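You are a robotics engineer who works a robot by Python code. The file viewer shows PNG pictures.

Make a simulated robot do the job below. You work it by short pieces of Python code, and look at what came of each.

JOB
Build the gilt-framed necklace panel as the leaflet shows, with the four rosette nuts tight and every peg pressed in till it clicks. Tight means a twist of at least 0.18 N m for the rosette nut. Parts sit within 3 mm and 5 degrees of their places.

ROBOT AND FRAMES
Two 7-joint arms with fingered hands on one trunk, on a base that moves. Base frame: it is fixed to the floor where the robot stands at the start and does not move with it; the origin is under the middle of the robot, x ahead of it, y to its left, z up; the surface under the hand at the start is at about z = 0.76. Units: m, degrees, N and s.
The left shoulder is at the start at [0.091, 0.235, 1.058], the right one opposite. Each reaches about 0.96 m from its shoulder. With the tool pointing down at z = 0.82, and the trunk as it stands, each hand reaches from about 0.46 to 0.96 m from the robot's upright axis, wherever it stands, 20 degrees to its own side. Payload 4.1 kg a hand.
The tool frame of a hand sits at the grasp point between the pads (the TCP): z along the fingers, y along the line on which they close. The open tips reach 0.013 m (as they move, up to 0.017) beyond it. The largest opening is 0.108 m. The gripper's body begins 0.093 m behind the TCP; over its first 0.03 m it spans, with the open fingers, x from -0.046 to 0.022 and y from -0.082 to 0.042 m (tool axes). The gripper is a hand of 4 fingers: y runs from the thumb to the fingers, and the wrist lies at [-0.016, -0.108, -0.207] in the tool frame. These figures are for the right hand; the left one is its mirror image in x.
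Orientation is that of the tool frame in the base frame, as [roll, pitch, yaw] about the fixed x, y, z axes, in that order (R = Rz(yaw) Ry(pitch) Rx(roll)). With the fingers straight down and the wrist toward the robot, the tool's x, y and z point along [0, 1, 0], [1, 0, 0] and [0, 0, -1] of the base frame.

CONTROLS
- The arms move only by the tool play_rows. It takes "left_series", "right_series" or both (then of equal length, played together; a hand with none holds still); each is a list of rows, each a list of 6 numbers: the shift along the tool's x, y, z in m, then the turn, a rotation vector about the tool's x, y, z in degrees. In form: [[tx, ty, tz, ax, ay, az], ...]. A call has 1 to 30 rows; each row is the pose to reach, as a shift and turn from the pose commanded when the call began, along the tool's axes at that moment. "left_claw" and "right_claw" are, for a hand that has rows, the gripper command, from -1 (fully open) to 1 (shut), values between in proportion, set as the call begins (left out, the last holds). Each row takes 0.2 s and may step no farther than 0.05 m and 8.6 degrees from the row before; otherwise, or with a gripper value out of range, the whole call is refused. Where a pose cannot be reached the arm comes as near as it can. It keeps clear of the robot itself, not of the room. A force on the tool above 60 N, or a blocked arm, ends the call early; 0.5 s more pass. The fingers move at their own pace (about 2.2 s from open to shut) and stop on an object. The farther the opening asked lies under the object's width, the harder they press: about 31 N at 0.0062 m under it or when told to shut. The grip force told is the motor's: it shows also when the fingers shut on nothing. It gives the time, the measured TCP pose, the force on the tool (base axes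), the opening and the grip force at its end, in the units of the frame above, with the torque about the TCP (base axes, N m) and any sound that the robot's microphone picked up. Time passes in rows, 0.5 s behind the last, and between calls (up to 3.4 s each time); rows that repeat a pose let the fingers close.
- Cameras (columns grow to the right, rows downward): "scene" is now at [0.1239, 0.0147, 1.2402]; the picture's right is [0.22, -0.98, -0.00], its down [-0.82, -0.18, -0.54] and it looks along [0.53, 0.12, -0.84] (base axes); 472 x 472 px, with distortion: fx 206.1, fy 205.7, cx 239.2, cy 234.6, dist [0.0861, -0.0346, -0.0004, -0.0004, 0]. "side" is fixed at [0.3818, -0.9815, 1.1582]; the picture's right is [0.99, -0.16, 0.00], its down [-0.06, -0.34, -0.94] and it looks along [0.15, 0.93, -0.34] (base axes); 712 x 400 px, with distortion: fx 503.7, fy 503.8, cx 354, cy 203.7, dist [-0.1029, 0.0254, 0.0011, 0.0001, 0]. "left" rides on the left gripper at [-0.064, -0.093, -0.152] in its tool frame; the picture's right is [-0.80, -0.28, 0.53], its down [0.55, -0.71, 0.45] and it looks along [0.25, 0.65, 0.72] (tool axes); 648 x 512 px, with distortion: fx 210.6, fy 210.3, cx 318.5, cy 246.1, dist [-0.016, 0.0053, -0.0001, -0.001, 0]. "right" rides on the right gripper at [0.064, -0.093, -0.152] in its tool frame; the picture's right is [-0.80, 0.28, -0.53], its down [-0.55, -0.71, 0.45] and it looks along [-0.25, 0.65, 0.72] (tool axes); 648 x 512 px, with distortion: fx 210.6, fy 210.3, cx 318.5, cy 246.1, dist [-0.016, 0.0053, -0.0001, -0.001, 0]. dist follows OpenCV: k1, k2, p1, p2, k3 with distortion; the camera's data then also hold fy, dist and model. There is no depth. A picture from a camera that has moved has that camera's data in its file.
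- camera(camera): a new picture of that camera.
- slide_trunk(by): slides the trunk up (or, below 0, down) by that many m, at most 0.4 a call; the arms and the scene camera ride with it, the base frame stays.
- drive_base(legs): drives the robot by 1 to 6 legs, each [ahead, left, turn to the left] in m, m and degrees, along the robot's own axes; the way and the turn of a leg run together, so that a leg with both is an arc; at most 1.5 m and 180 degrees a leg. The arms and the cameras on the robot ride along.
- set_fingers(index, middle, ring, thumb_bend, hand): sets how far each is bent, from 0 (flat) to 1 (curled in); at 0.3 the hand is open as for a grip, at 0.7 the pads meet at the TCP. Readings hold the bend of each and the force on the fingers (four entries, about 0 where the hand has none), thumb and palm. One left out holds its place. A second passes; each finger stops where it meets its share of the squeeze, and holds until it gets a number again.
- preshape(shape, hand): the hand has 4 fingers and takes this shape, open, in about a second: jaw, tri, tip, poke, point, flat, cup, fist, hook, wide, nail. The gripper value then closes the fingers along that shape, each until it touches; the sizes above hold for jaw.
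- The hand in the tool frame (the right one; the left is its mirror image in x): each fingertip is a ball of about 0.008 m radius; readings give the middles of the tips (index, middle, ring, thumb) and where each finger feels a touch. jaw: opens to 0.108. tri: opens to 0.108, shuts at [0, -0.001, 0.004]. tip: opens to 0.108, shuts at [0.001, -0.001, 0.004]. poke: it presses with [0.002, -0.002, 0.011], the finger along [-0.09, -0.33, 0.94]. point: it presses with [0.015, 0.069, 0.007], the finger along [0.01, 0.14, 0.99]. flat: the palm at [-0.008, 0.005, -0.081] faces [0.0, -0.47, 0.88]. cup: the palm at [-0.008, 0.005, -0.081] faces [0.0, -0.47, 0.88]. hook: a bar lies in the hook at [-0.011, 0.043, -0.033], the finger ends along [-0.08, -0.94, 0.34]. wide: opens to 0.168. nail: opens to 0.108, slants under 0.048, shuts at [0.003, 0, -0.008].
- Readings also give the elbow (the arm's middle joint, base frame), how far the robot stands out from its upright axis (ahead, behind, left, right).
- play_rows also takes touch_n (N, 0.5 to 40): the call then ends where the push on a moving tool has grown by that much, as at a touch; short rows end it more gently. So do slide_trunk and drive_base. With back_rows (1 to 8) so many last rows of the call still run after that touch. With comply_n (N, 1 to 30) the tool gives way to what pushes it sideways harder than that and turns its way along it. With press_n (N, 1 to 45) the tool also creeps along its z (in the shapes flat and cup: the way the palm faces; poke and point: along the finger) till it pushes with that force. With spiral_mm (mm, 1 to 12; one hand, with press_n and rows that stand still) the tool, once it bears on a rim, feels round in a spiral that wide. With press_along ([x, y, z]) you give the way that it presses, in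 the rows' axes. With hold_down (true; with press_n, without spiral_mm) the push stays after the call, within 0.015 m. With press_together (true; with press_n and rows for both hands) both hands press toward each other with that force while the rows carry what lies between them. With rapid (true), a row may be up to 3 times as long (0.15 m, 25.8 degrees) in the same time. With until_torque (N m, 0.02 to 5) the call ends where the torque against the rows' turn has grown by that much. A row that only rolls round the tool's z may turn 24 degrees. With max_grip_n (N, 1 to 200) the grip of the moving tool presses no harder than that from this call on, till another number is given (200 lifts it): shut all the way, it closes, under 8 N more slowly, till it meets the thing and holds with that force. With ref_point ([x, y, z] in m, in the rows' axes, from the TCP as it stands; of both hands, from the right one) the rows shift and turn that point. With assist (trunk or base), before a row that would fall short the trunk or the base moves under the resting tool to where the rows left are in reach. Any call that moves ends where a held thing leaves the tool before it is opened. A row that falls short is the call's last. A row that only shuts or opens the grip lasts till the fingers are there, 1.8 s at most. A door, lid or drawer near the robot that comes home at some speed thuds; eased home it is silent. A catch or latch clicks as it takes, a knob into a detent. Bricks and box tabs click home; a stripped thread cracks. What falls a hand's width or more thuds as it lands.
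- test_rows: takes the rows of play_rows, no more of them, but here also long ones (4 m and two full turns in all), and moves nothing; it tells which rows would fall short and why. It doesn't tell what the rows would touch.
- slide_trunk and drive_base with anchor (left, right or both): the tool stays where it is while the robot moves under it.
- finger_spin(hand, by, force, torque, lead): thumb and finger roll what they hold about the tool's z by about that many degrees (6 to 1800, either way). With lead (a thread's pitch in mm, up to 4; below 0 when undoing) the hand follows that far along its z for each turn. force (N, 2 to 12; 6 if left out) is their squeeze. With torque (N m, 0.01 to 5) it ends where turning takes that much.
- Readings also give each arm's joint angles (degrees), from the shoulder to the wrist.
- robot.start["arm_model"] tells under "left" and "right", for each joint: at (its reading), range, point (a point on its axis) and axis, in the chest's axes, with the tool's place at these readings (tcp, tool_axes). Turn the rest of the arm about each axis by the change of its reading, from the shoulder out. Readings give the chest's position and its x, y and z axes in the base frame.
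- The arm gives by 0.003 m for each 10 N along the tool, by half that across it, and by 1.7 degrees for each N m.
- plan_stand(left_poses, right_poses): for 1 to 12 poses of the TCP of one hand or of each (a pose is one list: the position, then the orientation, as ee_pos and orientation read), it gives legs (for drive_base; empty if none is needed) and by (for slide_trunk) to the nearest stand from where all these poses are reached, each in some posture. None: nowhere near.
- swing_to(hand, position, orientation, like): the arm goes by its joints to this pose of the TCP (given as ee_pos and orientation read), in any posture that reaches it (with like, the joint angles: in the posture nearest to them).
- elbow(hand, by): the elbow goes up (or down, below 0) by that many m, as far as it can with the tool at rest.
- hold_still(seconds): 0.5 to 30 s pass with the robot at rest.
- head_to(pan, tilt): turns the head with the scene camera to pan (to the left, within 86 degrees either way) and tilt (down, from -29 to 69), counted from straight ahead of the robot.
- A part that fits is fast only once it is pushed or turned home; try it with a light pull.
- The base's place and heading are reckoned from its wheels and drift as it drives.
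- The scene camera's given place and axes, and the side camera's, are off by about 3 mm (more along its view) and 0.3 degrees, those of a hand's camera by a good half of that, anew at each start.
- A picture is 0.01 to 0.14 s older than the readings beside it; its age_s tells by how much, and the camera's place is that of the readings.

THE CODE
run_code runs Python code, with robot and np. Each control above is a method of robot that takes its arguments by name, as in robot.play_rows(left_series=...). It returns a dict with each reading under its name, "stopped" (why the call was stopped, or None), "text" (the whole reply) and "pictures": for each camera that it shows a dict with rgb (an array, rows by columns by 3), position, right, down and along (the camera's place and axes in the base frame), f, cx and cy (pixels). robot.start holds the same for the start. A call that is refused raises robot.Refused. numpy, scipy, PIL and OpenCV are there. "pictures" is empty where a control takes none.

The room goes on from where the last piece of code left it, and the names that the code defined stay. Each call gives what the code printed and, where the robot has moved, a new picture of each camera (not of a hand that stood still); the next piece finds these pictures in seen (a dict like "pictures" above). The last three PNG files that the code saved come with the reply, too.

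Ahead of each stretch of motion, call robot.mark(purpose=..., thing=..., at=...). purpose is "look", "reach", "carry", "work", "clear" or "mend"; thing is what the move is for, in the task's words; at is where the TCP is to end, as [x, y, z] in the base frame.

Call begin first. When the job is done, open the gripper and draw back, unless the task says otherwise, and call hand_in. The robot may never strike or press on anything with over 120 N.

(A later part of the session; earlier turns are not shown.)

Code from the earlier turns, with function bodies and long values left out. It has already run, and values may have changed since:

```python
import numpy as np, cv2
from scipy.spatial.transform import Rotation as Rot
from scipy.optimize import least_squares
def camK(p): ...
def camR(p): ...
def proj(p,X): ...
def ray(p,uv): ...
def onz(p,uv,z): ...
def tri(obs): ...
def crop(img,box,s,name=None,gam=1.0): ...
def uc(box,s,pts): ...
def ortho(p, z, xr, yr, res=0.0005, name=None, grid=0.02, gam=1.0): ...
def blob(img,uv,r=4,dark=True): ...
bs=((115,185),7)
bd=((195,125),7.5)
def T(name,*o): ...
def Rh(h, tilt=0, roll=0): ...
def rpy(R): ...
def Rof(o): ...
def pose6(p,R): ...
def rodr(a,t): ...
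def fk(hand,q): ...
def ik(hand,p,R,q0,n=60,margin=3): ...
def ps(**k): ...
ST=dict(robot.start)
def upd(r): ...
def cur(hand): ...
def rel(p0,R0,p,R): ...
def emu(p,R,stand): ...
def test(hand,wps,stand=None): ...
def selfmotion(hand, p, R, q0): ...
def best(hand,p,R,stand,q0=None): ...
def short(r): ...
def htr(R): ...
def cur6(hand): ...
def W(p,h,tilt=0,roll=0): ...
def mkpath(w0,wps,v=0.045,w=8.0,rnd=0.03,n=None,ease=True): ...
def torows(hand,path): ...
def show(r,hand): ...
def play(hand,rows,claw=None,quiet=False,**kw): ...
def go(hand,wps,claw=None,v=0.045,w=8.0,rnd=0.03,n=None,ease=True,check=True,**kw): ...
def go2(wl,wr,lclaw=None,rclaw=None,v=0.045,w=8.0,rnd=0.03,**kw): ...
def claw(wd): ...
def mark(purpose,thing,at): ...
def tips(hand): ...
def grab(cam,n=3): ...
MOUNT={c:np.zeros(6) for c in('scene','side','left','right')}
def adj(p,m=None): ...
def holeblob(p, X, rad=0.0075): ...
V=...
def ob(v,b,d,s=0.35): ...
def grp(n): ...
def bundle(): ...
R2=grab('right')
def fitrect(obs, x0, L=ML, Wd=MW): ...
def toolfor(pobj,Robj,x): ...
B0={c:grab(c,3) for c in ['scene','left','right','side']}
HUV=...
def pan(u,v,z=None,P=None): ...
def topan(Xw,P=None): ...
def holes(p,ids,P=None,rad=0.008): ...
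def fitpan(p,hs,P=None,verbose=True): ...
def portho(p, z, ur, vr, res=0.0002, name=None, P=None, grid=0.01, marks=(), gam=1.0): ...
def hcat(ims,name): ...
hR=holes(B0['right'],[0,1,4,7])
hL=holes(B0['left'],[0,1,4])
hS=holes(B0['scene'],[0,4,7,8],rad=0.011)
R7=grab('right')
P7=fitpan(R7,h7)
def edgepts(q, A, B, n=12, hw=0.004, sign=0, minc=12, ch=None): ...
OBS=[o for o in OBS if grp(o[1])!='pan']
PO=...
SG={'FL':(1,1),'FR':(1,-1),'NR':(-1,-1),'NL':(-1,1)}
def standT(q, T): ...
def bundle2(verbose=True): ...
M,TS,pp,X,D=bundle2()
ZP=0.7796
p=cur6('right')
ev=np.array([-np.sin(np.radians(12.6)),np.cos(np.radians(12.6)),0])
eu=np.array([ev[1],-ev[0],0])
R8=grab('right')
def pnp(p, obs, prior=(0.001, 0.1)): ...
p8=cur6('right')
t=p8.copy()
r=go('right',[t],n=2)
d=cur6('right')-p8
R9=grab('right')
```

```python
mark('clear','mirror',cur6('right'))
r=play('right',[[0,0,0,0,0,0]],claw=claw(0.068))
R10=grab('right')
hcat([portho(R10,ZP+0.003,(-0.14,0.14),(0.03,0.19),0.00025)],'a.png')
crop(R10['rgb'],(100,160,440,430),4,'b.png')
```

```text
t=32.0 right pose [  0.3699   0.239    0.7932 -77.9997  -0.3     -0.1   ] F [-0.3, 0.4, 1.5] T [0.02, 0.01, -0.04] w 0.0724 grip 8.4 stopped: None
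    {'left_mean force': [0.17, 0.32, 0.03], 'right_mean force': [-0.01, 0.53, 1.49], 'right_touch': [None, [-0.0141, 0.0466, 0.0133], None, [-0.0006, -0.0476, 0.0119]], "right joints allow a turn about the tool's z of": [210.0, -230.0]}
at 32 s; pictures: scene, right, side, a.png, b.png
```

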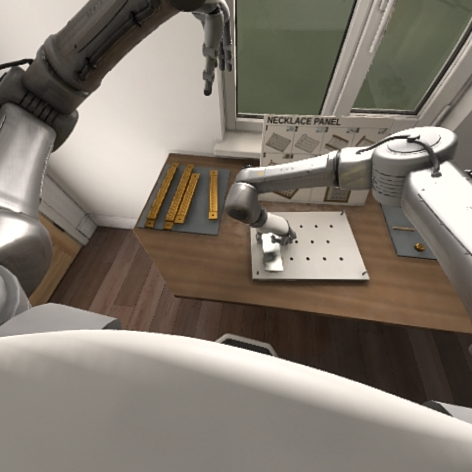

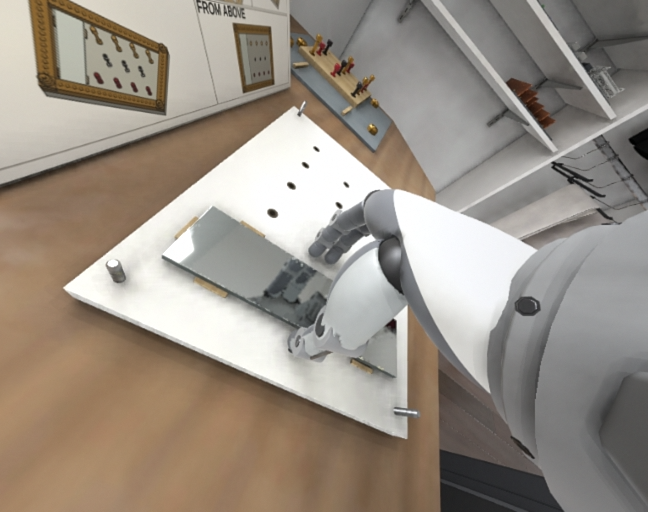

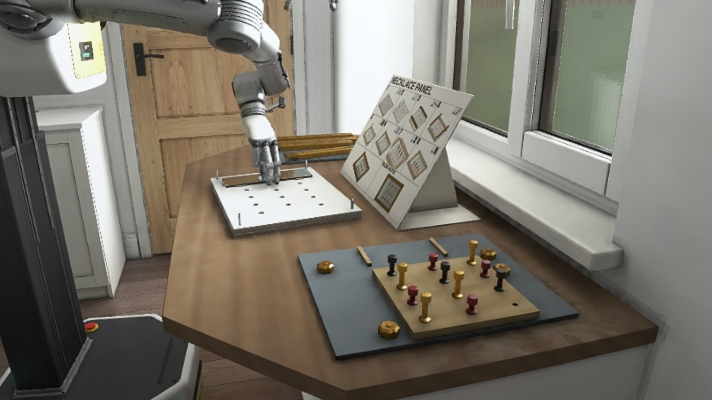

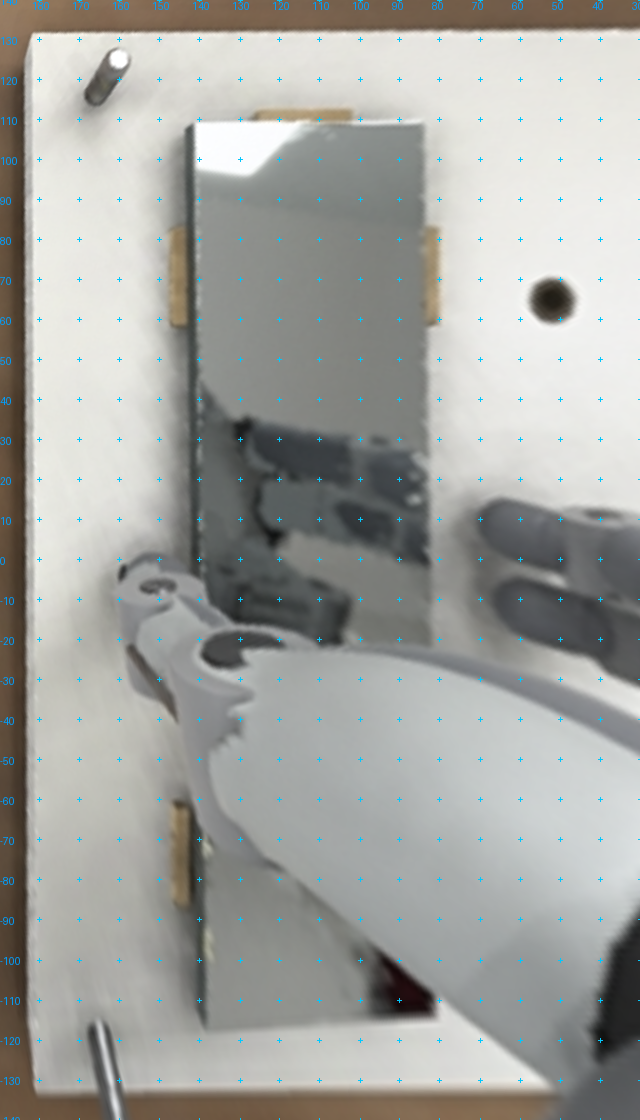

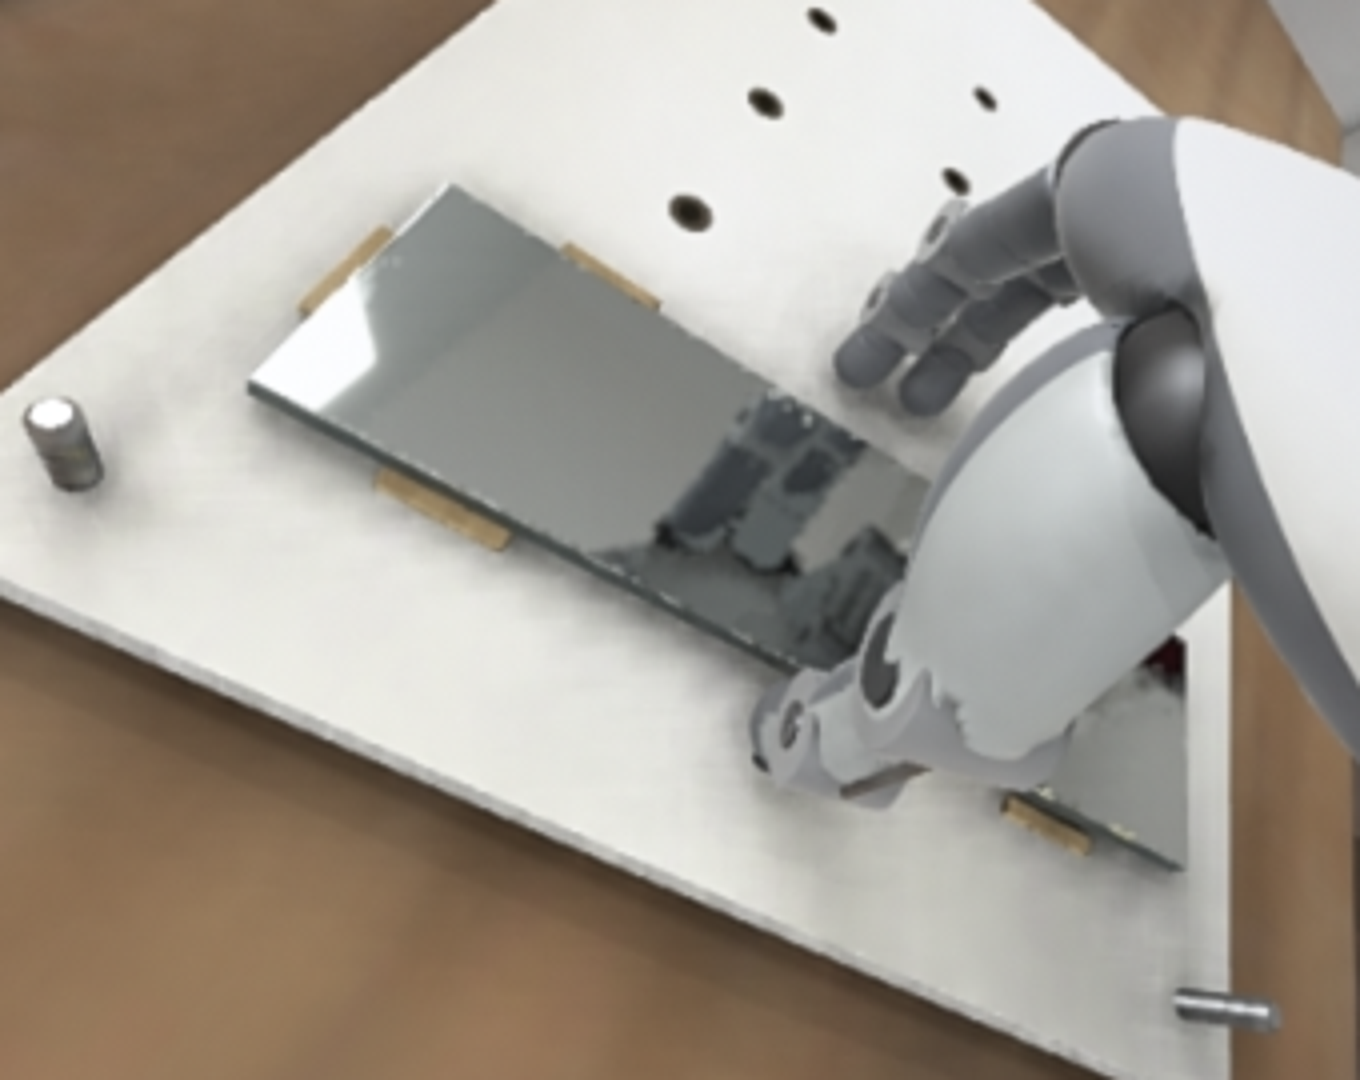

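```python
sd4=grab('side',4)
hcat([crop(R10['rgb'],(335,310,415,390),10),crop(R10['rgb'],(155,195,270,305),7.3)],'a.png')
crop(sd4['rgb'],(205,155,325,200),12,'b.png')
portho(R10,ZP+0.004,(-0.125,-0.05),(0.07,0.16),0.0001,'c.png',grid=0.005)
```

```text
at 32 s; pictures: a.png, b.png, c.png
```

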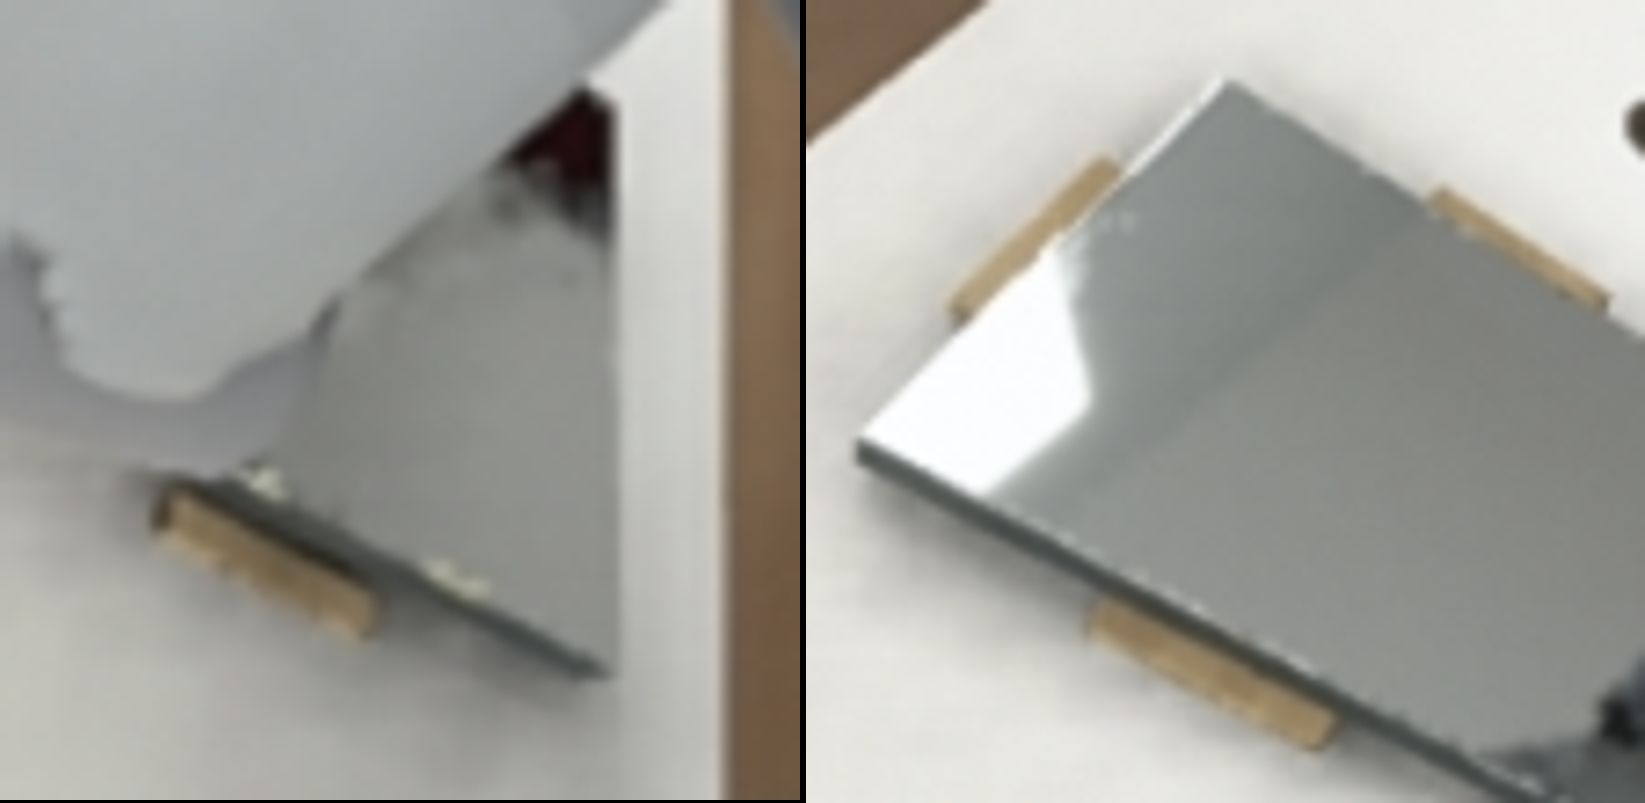

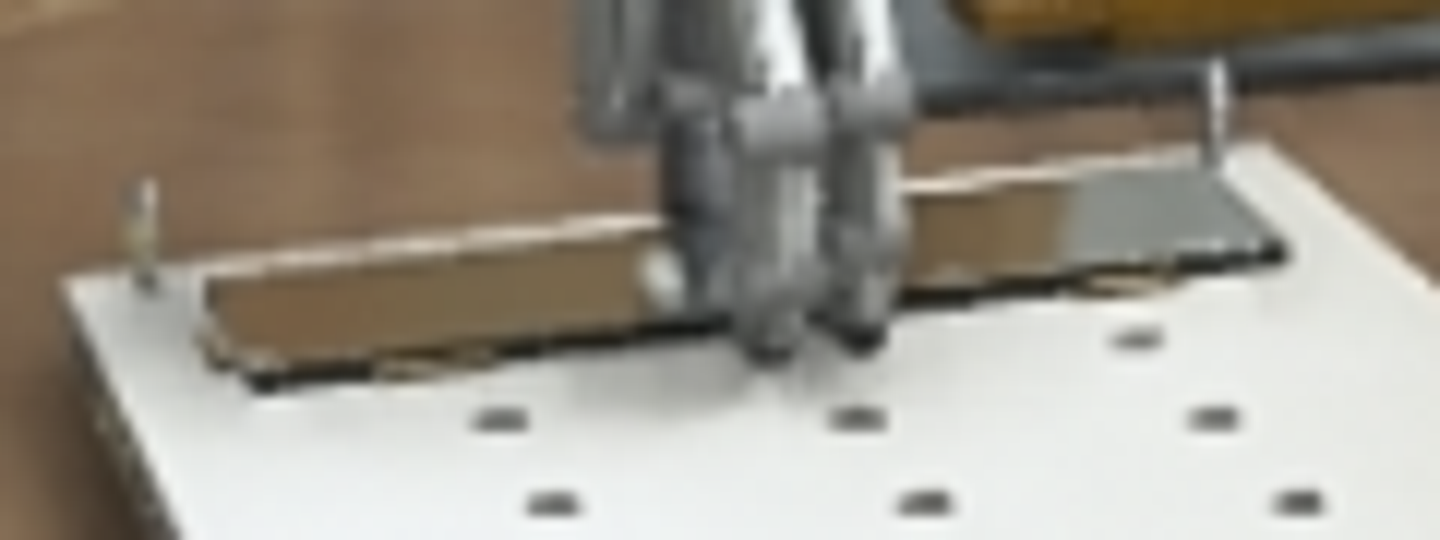

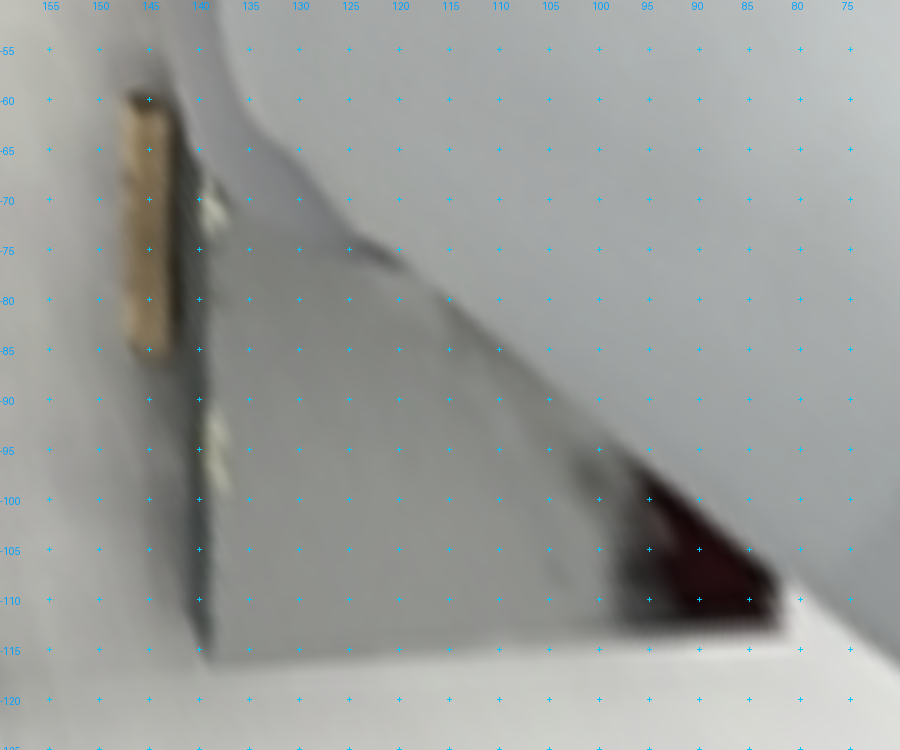

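```python
def stud(k,h=0.0239): return pan(SG[k][0]*0.1197,SG[k][1]*0.1646,ZP+h)
def cor(k): return pan(SG[k][0]*0.1355,SG[k][1]*0.1806)
print(proj(adj(R10),[stud('FL'),stud('NL'),cor('FL'),cor('NL')]))
hh=holes(R10,[0,1,2,3,6],P=np.array([0.3924,0.1341,12.7]),rad=0.0085)
sFL=blob(R10['rgb'],uc((100,160),4,(52,413)),4,dark=False); print(sFL)
obs=[(pan(*HUV[i]),uv,0.2) for i,uv in hh.items()]+[(stud('FL'),sFL,0.2),(stud('NL'),uc((100,160),4,(1271,1014)),0.6),(cor('NL'),uc((100,160),4,(1229,1112)),3.0)]
q=pnp(R10,obs[:-1])
cs_={'FL':uc((155,195),7.3,(859-806,437)),'FR':uc((155,195),7.3,(1226-806,76)),'NR':uc((335,310),10,(618,101)),'NL':uc((335,310),10,(619,676))}
for k,uv in cs_.items(): print(k,[np.round(topan(onz(q,uv,ZP+h))*1e3,1) for h in(0.004,0.0065)])
for L_,W_ in((0.220,0.058),(0.219,0.057),(0.221,0.058)):
    def P(x,k): return pan(*(x[:2]+Rot.from_rotvec(x[3:]).apply([SG[k][0]*L_/2,SG[k][1]*W_/2,0])[:2]),ZP+x[2]+Rot.from_rotvec(x[3:]).apply([SG[k][0]*L_/2,SG[k][1]*W_/2,0])[2])
    s=least_squares(lambda x:np.concatenate([proj(q,P(x,k))-uv for k,uv in cs_.items()]),[0,0.112,0.004,0,0,0],x_scale=1e-3)
    print(L_,W_,np.round(s.fun,2)); 
    for k in cs_: print('  ',k,np.round(topan(P(s.x,k))*1e3,1),round((P(s.x,k)[2]-ZP)*1e3,1))
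portho(q,ZP+0.0025,(-0.14,0.14),(0.06,0.19),0.0002,'a.png',grid=0.005)
```

```text
[[109.5042 259.0764]
 [416.9524 412.719 ]
 [ 59.6152 283.5726]
 [405.8309 437.7729]]
[112.1512 262.7695]
pnp shift mm [ 2.09 -0.09  1.06] rot [ 0.02  0.01 -0.32] res px [ 0.18 -0.13  0.05  0.06  0.01  0.11  0.08  0.12 -0.14 -0.11 -0.09  0.02  0.05 -0.5 ]
FL [array([111. , 140.9]), array([110.3, 141.8])]
FR [array([111.1,  83.3]), array([110.4,  85.1])]
NR [array([-113.2,   81. ]), array([-110.4,   82.8])]
NL [array([-116.3,  139.2]), array([-113.5,  140.1])]
0.22 0.058 [-0.29 -0.01  0.38  0.12 -0.01 -0.02 -0.01 -0.09]
   FL [109.9 142.6] 8.5
   FR [110.2  84.7] 6.1
   NR [-109.8   83.2] 7.1
   NL [-110.1  141.2] 9.5
0.219 0.057 [-0.13 -0.01  0.1   0.03  0.11  0.38 -0.02 -0.34]
   FL [109.3 143.2] 10.1
   FR [109.9  86.2] 8.1
   NR [-109.1   84.2] 7.9
   NL [-109.7  141.1] 9.9
0.221 0.058 [-0.23 -0.01  0.28  0.09  0.04  0.12 -0.01 -0.18]
   FL [110.  142.5] 8.1
   FR [110.4  84.5] 5.8
   NR [-110.6   82.8] 6.4
   NL [-111.   140.8] 8.7
at 32 s; pictures: a.png
```

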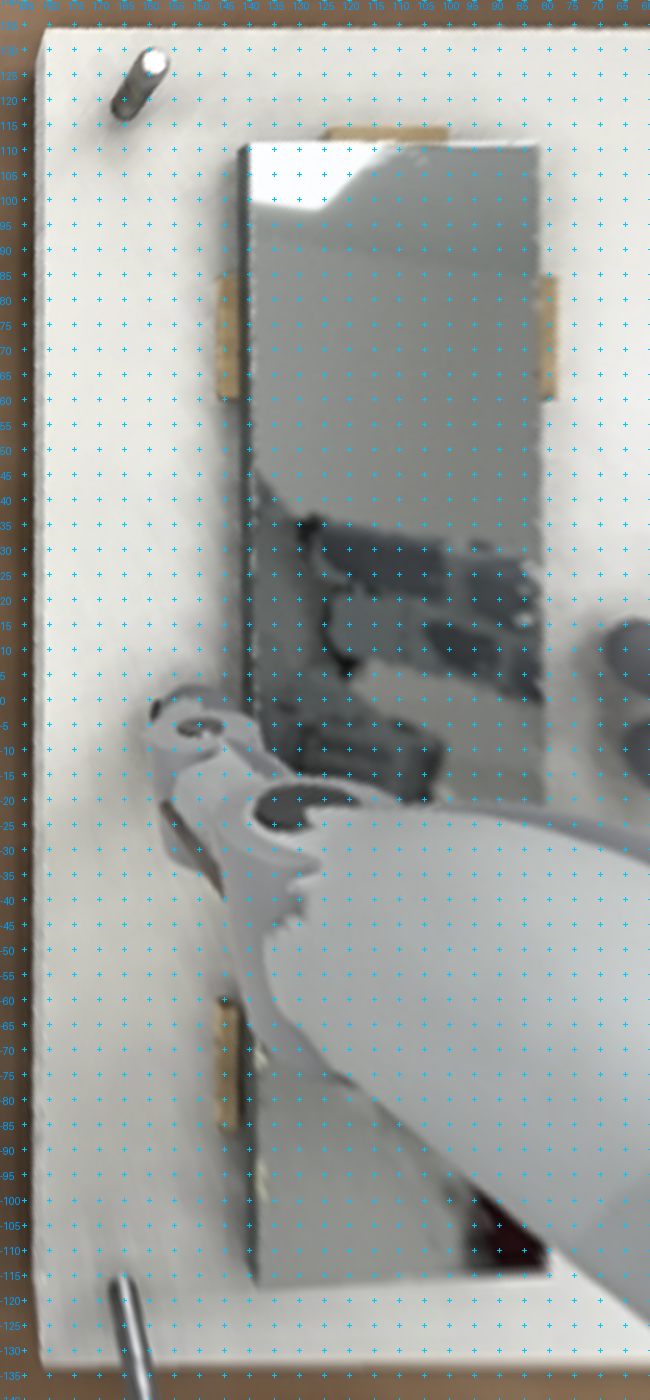

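```python
print(ST['right_fingertips'])
cam_shift=q['position']-adj(R10)['position']
th=tips('right')[3]+cam_shift; print('thumb uv',topan(th)*1e3,th[2]-ZP)
dv=topan(th)[1]-0.0068-0.1402; print(dv)
t=cur6('right'); t[:3]+=-dv*ev; t[2]+=0.002
mark('mend','mirror',t)
t0=cur6('right'); t0[2]+=0.002; t0[:3]+=-0.002*ev
r=play('right',torows('right',[t0,(t0+t)/2,t]),touch_n=2.5)
R11=grab('right')
crop(R11['rgb'],(100,160,440,430),4,'b.png')
portho(R11,ZP+0.0025,(-0.14,0.14),(0.06,0.19),0.0002,'a.png',grid=0.005)
```

```text
[[0.0108, 0.0428, 0.004], [-0.0095, 0.0474, 0.0039], [-0.0266, -0.0068, -0.0598], [-0.005, -0.0433, 0.0034]]
thumb uv [ -1.7513 152.215 ] 0.01104491918767081
0.005215010917219737
t=32.9 right pose [  0.3705   0.2371   0.7939 -77.9998  -0.2     -0.1   ] F [-0.5, -0.5, 0.4] T [0.0, -0.02, -0.02] w 0.0682 grip 0.1 stopped: stopped in row 2 (right hand): the force on the tool changed by as much as was asked; the commanded pose now lies on the row's line, as far along as the tool got
    {"right joints allow a turn about the tool's z of": [210.0, -230.0], 'stopped in row 2 (right hand)': "the force on the tool changed by as much as was asked; the commanded pose now lies on the row's line, as far along as the tool got"}
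at 33 s; pictures: scene, right, side, b.png, a.png
```

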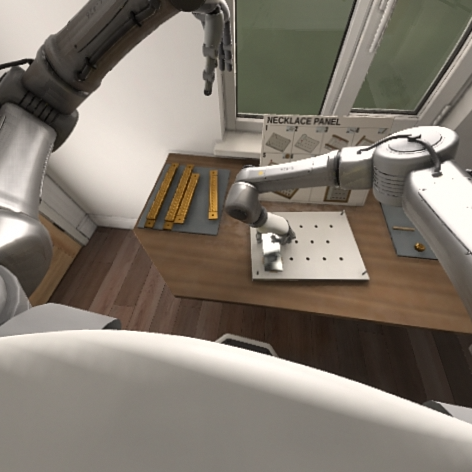

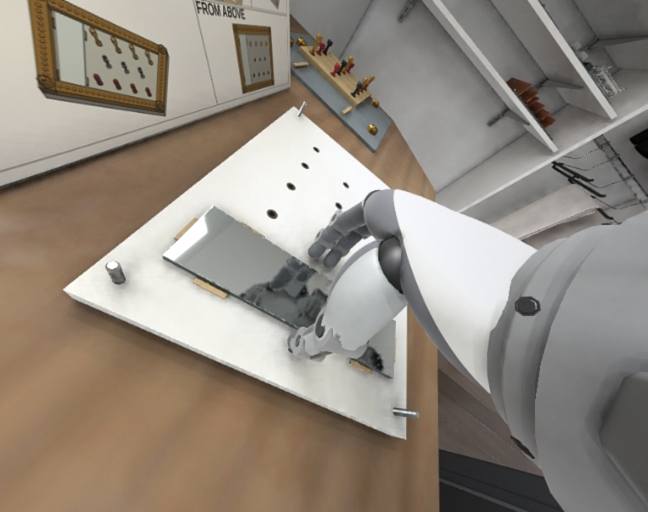

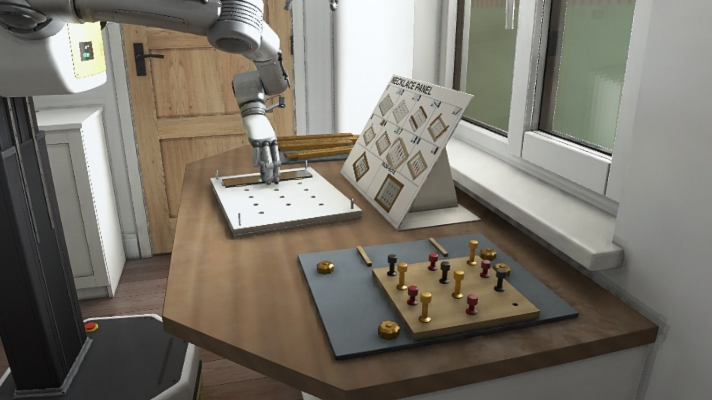

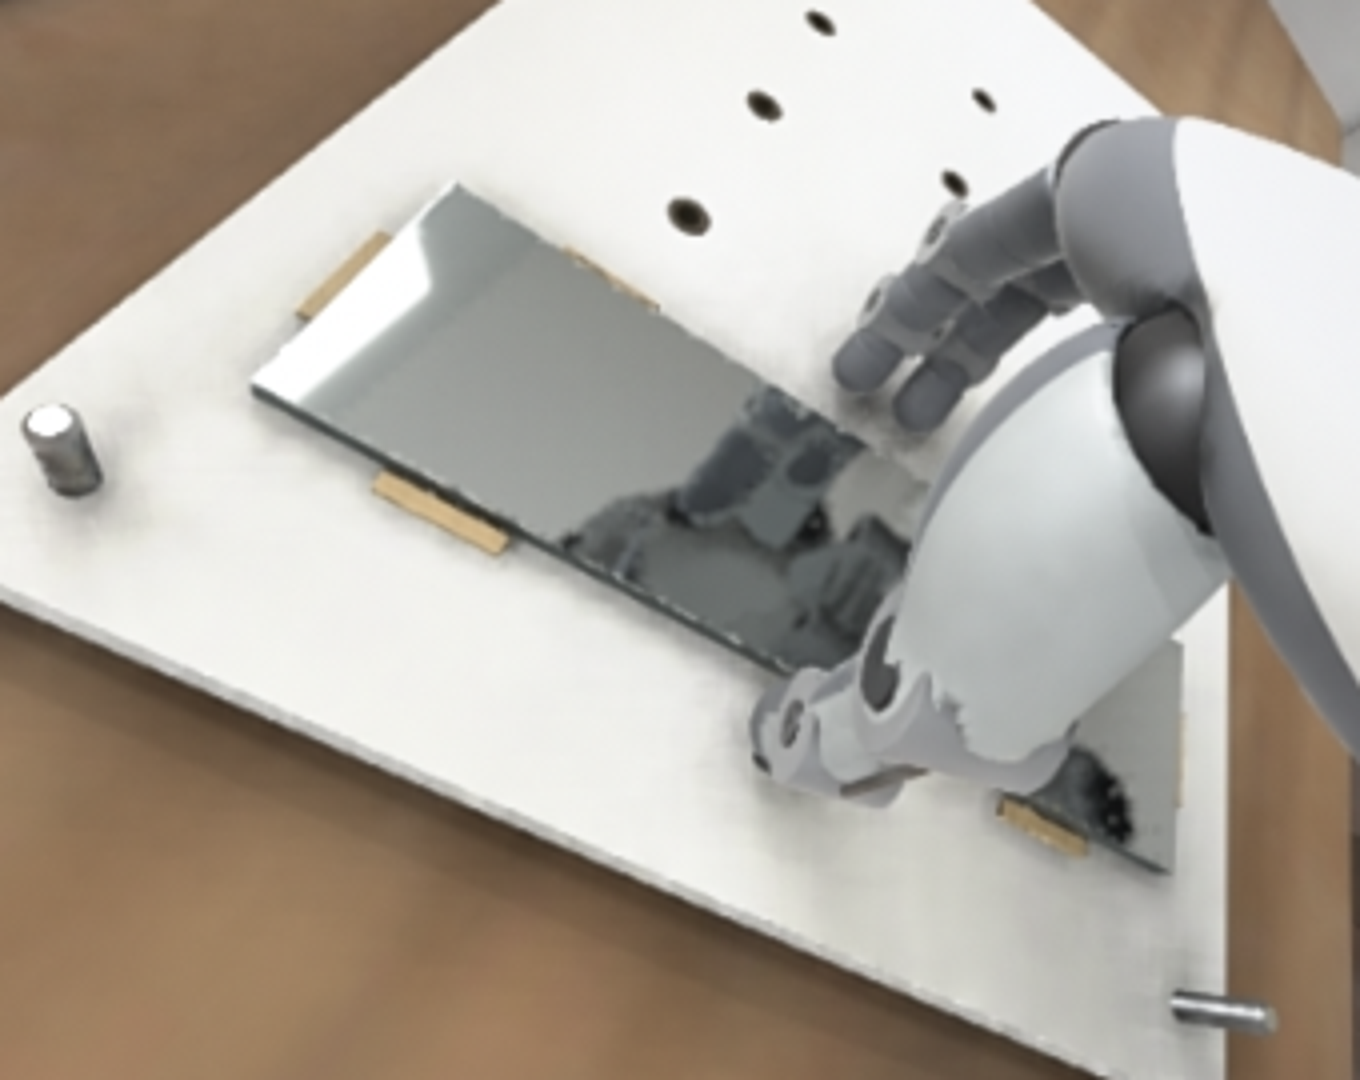

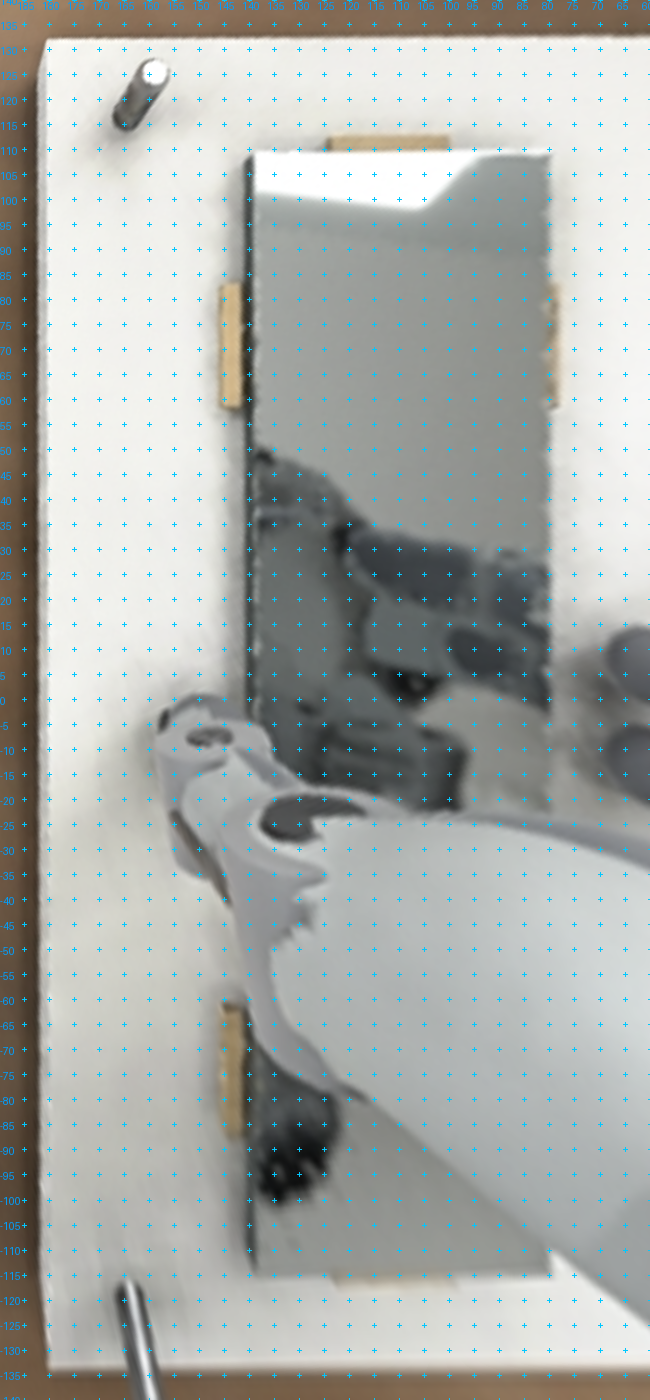

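```python
hcat([ortho(adj(B0['scene']),0.779,(0.31,0.73),(0.43,0.78),0.0004),ortho(adj(B0['left']),0.779,(0.31,0.73),(0.43,0.78),0.0004)],'a.png')
crop(B0['left']['rgb'],(295,280,460,490),6,'b.png')
```

```text
at 33 s; pictures: a.png, b.png
```

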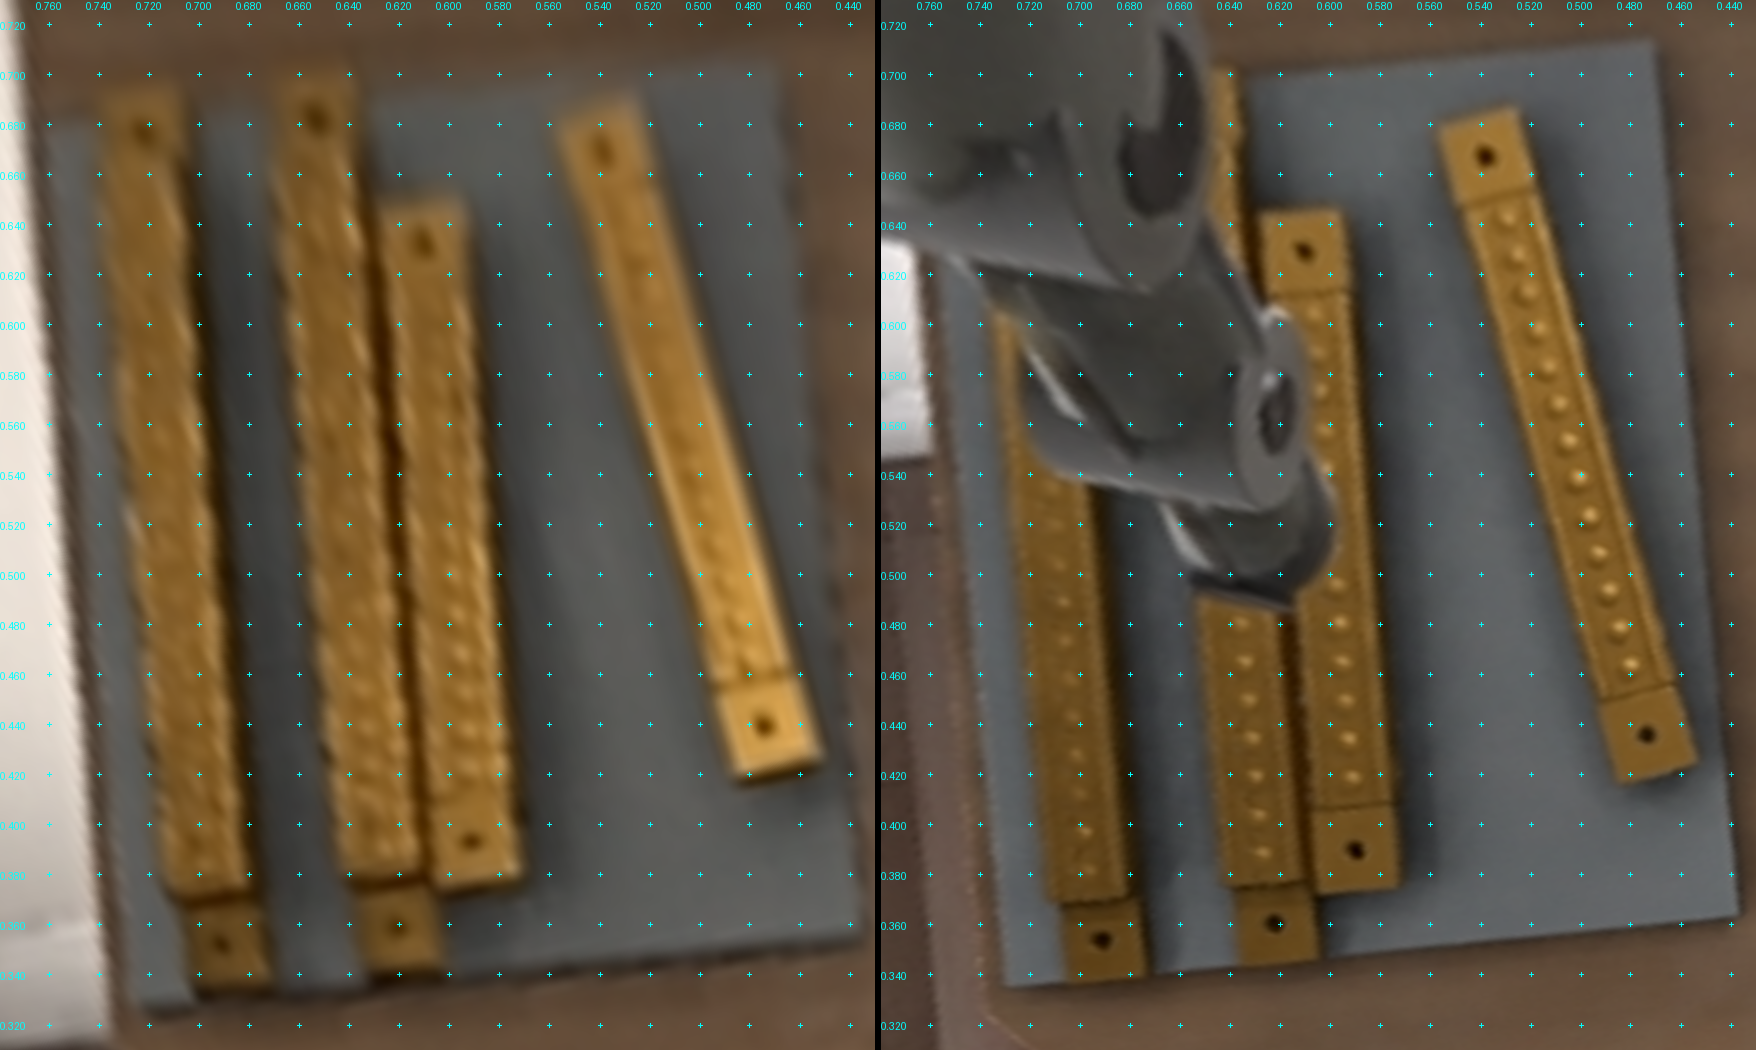

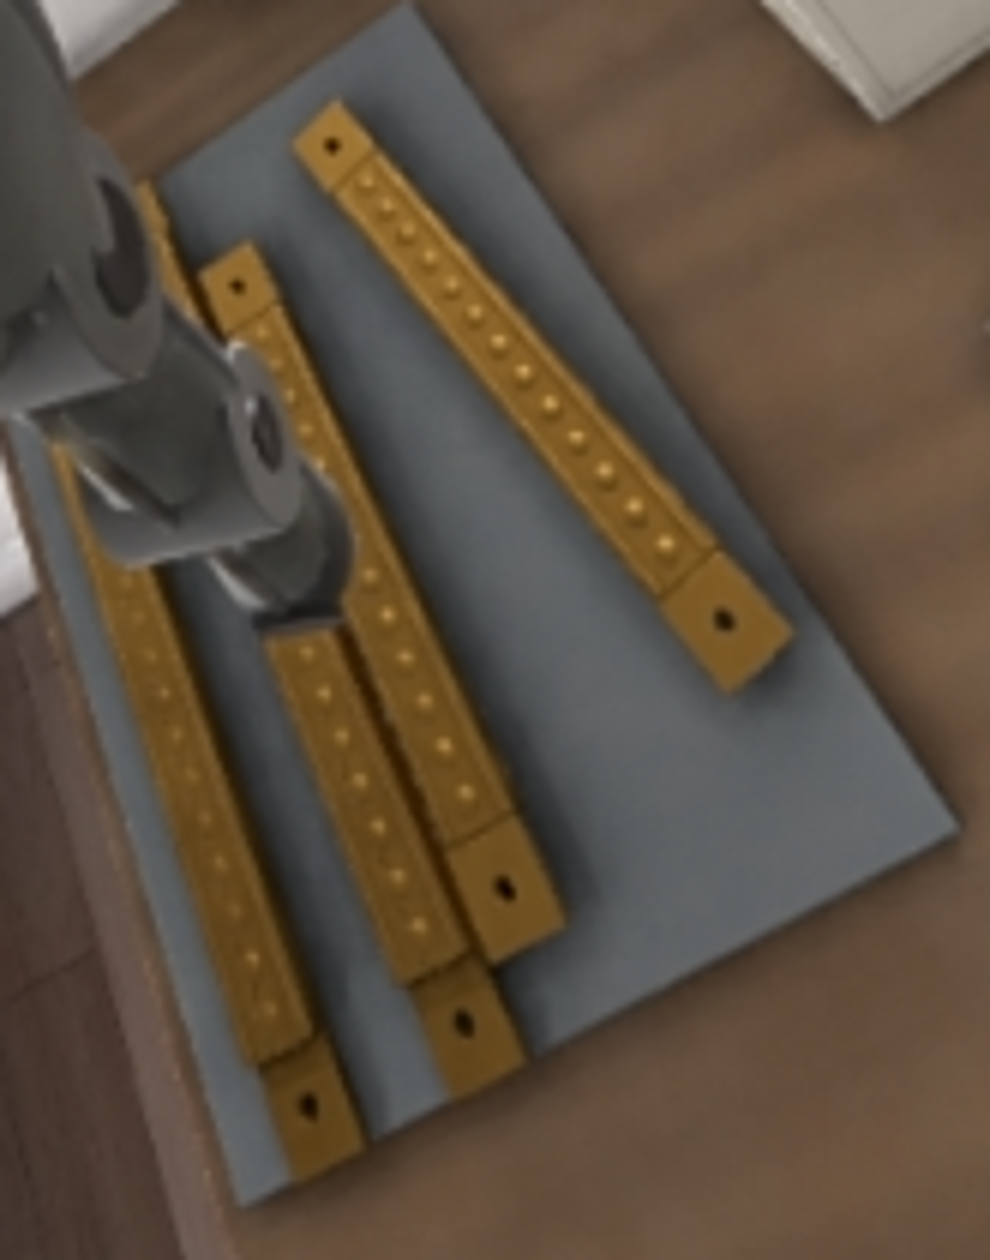

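```python
L2c=np.array([0.5175,0.7083,0.7815]); HL=95.5
p=cur6('right')
mark('clear','mirror',[0.37,-0.18,0.885])
wr=[p+[0,0,0.05,0,0,0],W([0.37,0.10,0.89],-55),W([0.37,-0.18,0.885],-5)]
print(short(test('right',[(w[:3],Rh(*w[3:])) for w in wr])))
r=go('right',wr,rnd=0.03)
mark('reach','long rail',L2c+[0,0,0.045])
r=upd(robot.preshape(shape='tri',hand='left'))
r=go('left',[W(L2c+[0,-0.02,0.13],HL-8),W(L2c+[0,0,0.045],HL)],claw=claw(0.056))
print(r['left_fingertips'],r['left_joint angles'])
La=grab('left'); Ra=grab('right'); Sa=grab('scene')
crop(La['rgb'],(150,100,648,420),3.2,'a.png',gam=0.8)
ortho(adj(La),0.775,(0.31,0.73),(0.55,0.78),0.0003,'b.png',gam=0.8)
```

```text
{'every row is in reach': ''}
t=36.4 right pose [ 0.3673 -0.178   0.8843 -5.1998  0.1     0.2   ] F [0.9, -0.4, -0.4] T [0.01, -0.01, 0.05] w 0.0679 grip 0.1 stopped: None
    {"right joints allow a turn about the tool's z of": [320.0, -20.0]}
t=41.3 left pose [ 0.5175  0.7105  0.8244 95.2998  0.2    -0.1   ] F [0.6, 0.1, -0.4] T [-0.01, -0.01, 0.03] w 0.0551 grip 0.1 stopped: None
    {"left joints allow a turn about the tool's z of": [110.0, -70.0]}
[[-0.0096, 0.0363, 0.0035], [0.01, 0.0352, 0.0041], [0.0271, -0.0079, -0.0598], [0.0025, -0.0359, 0.0031]] [53.6, 55.5, -69.1, 85.7, 50.5, -100.4, 138.2]
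at 41 s; pictures: scene, right, left, side, a.png, b.png
```

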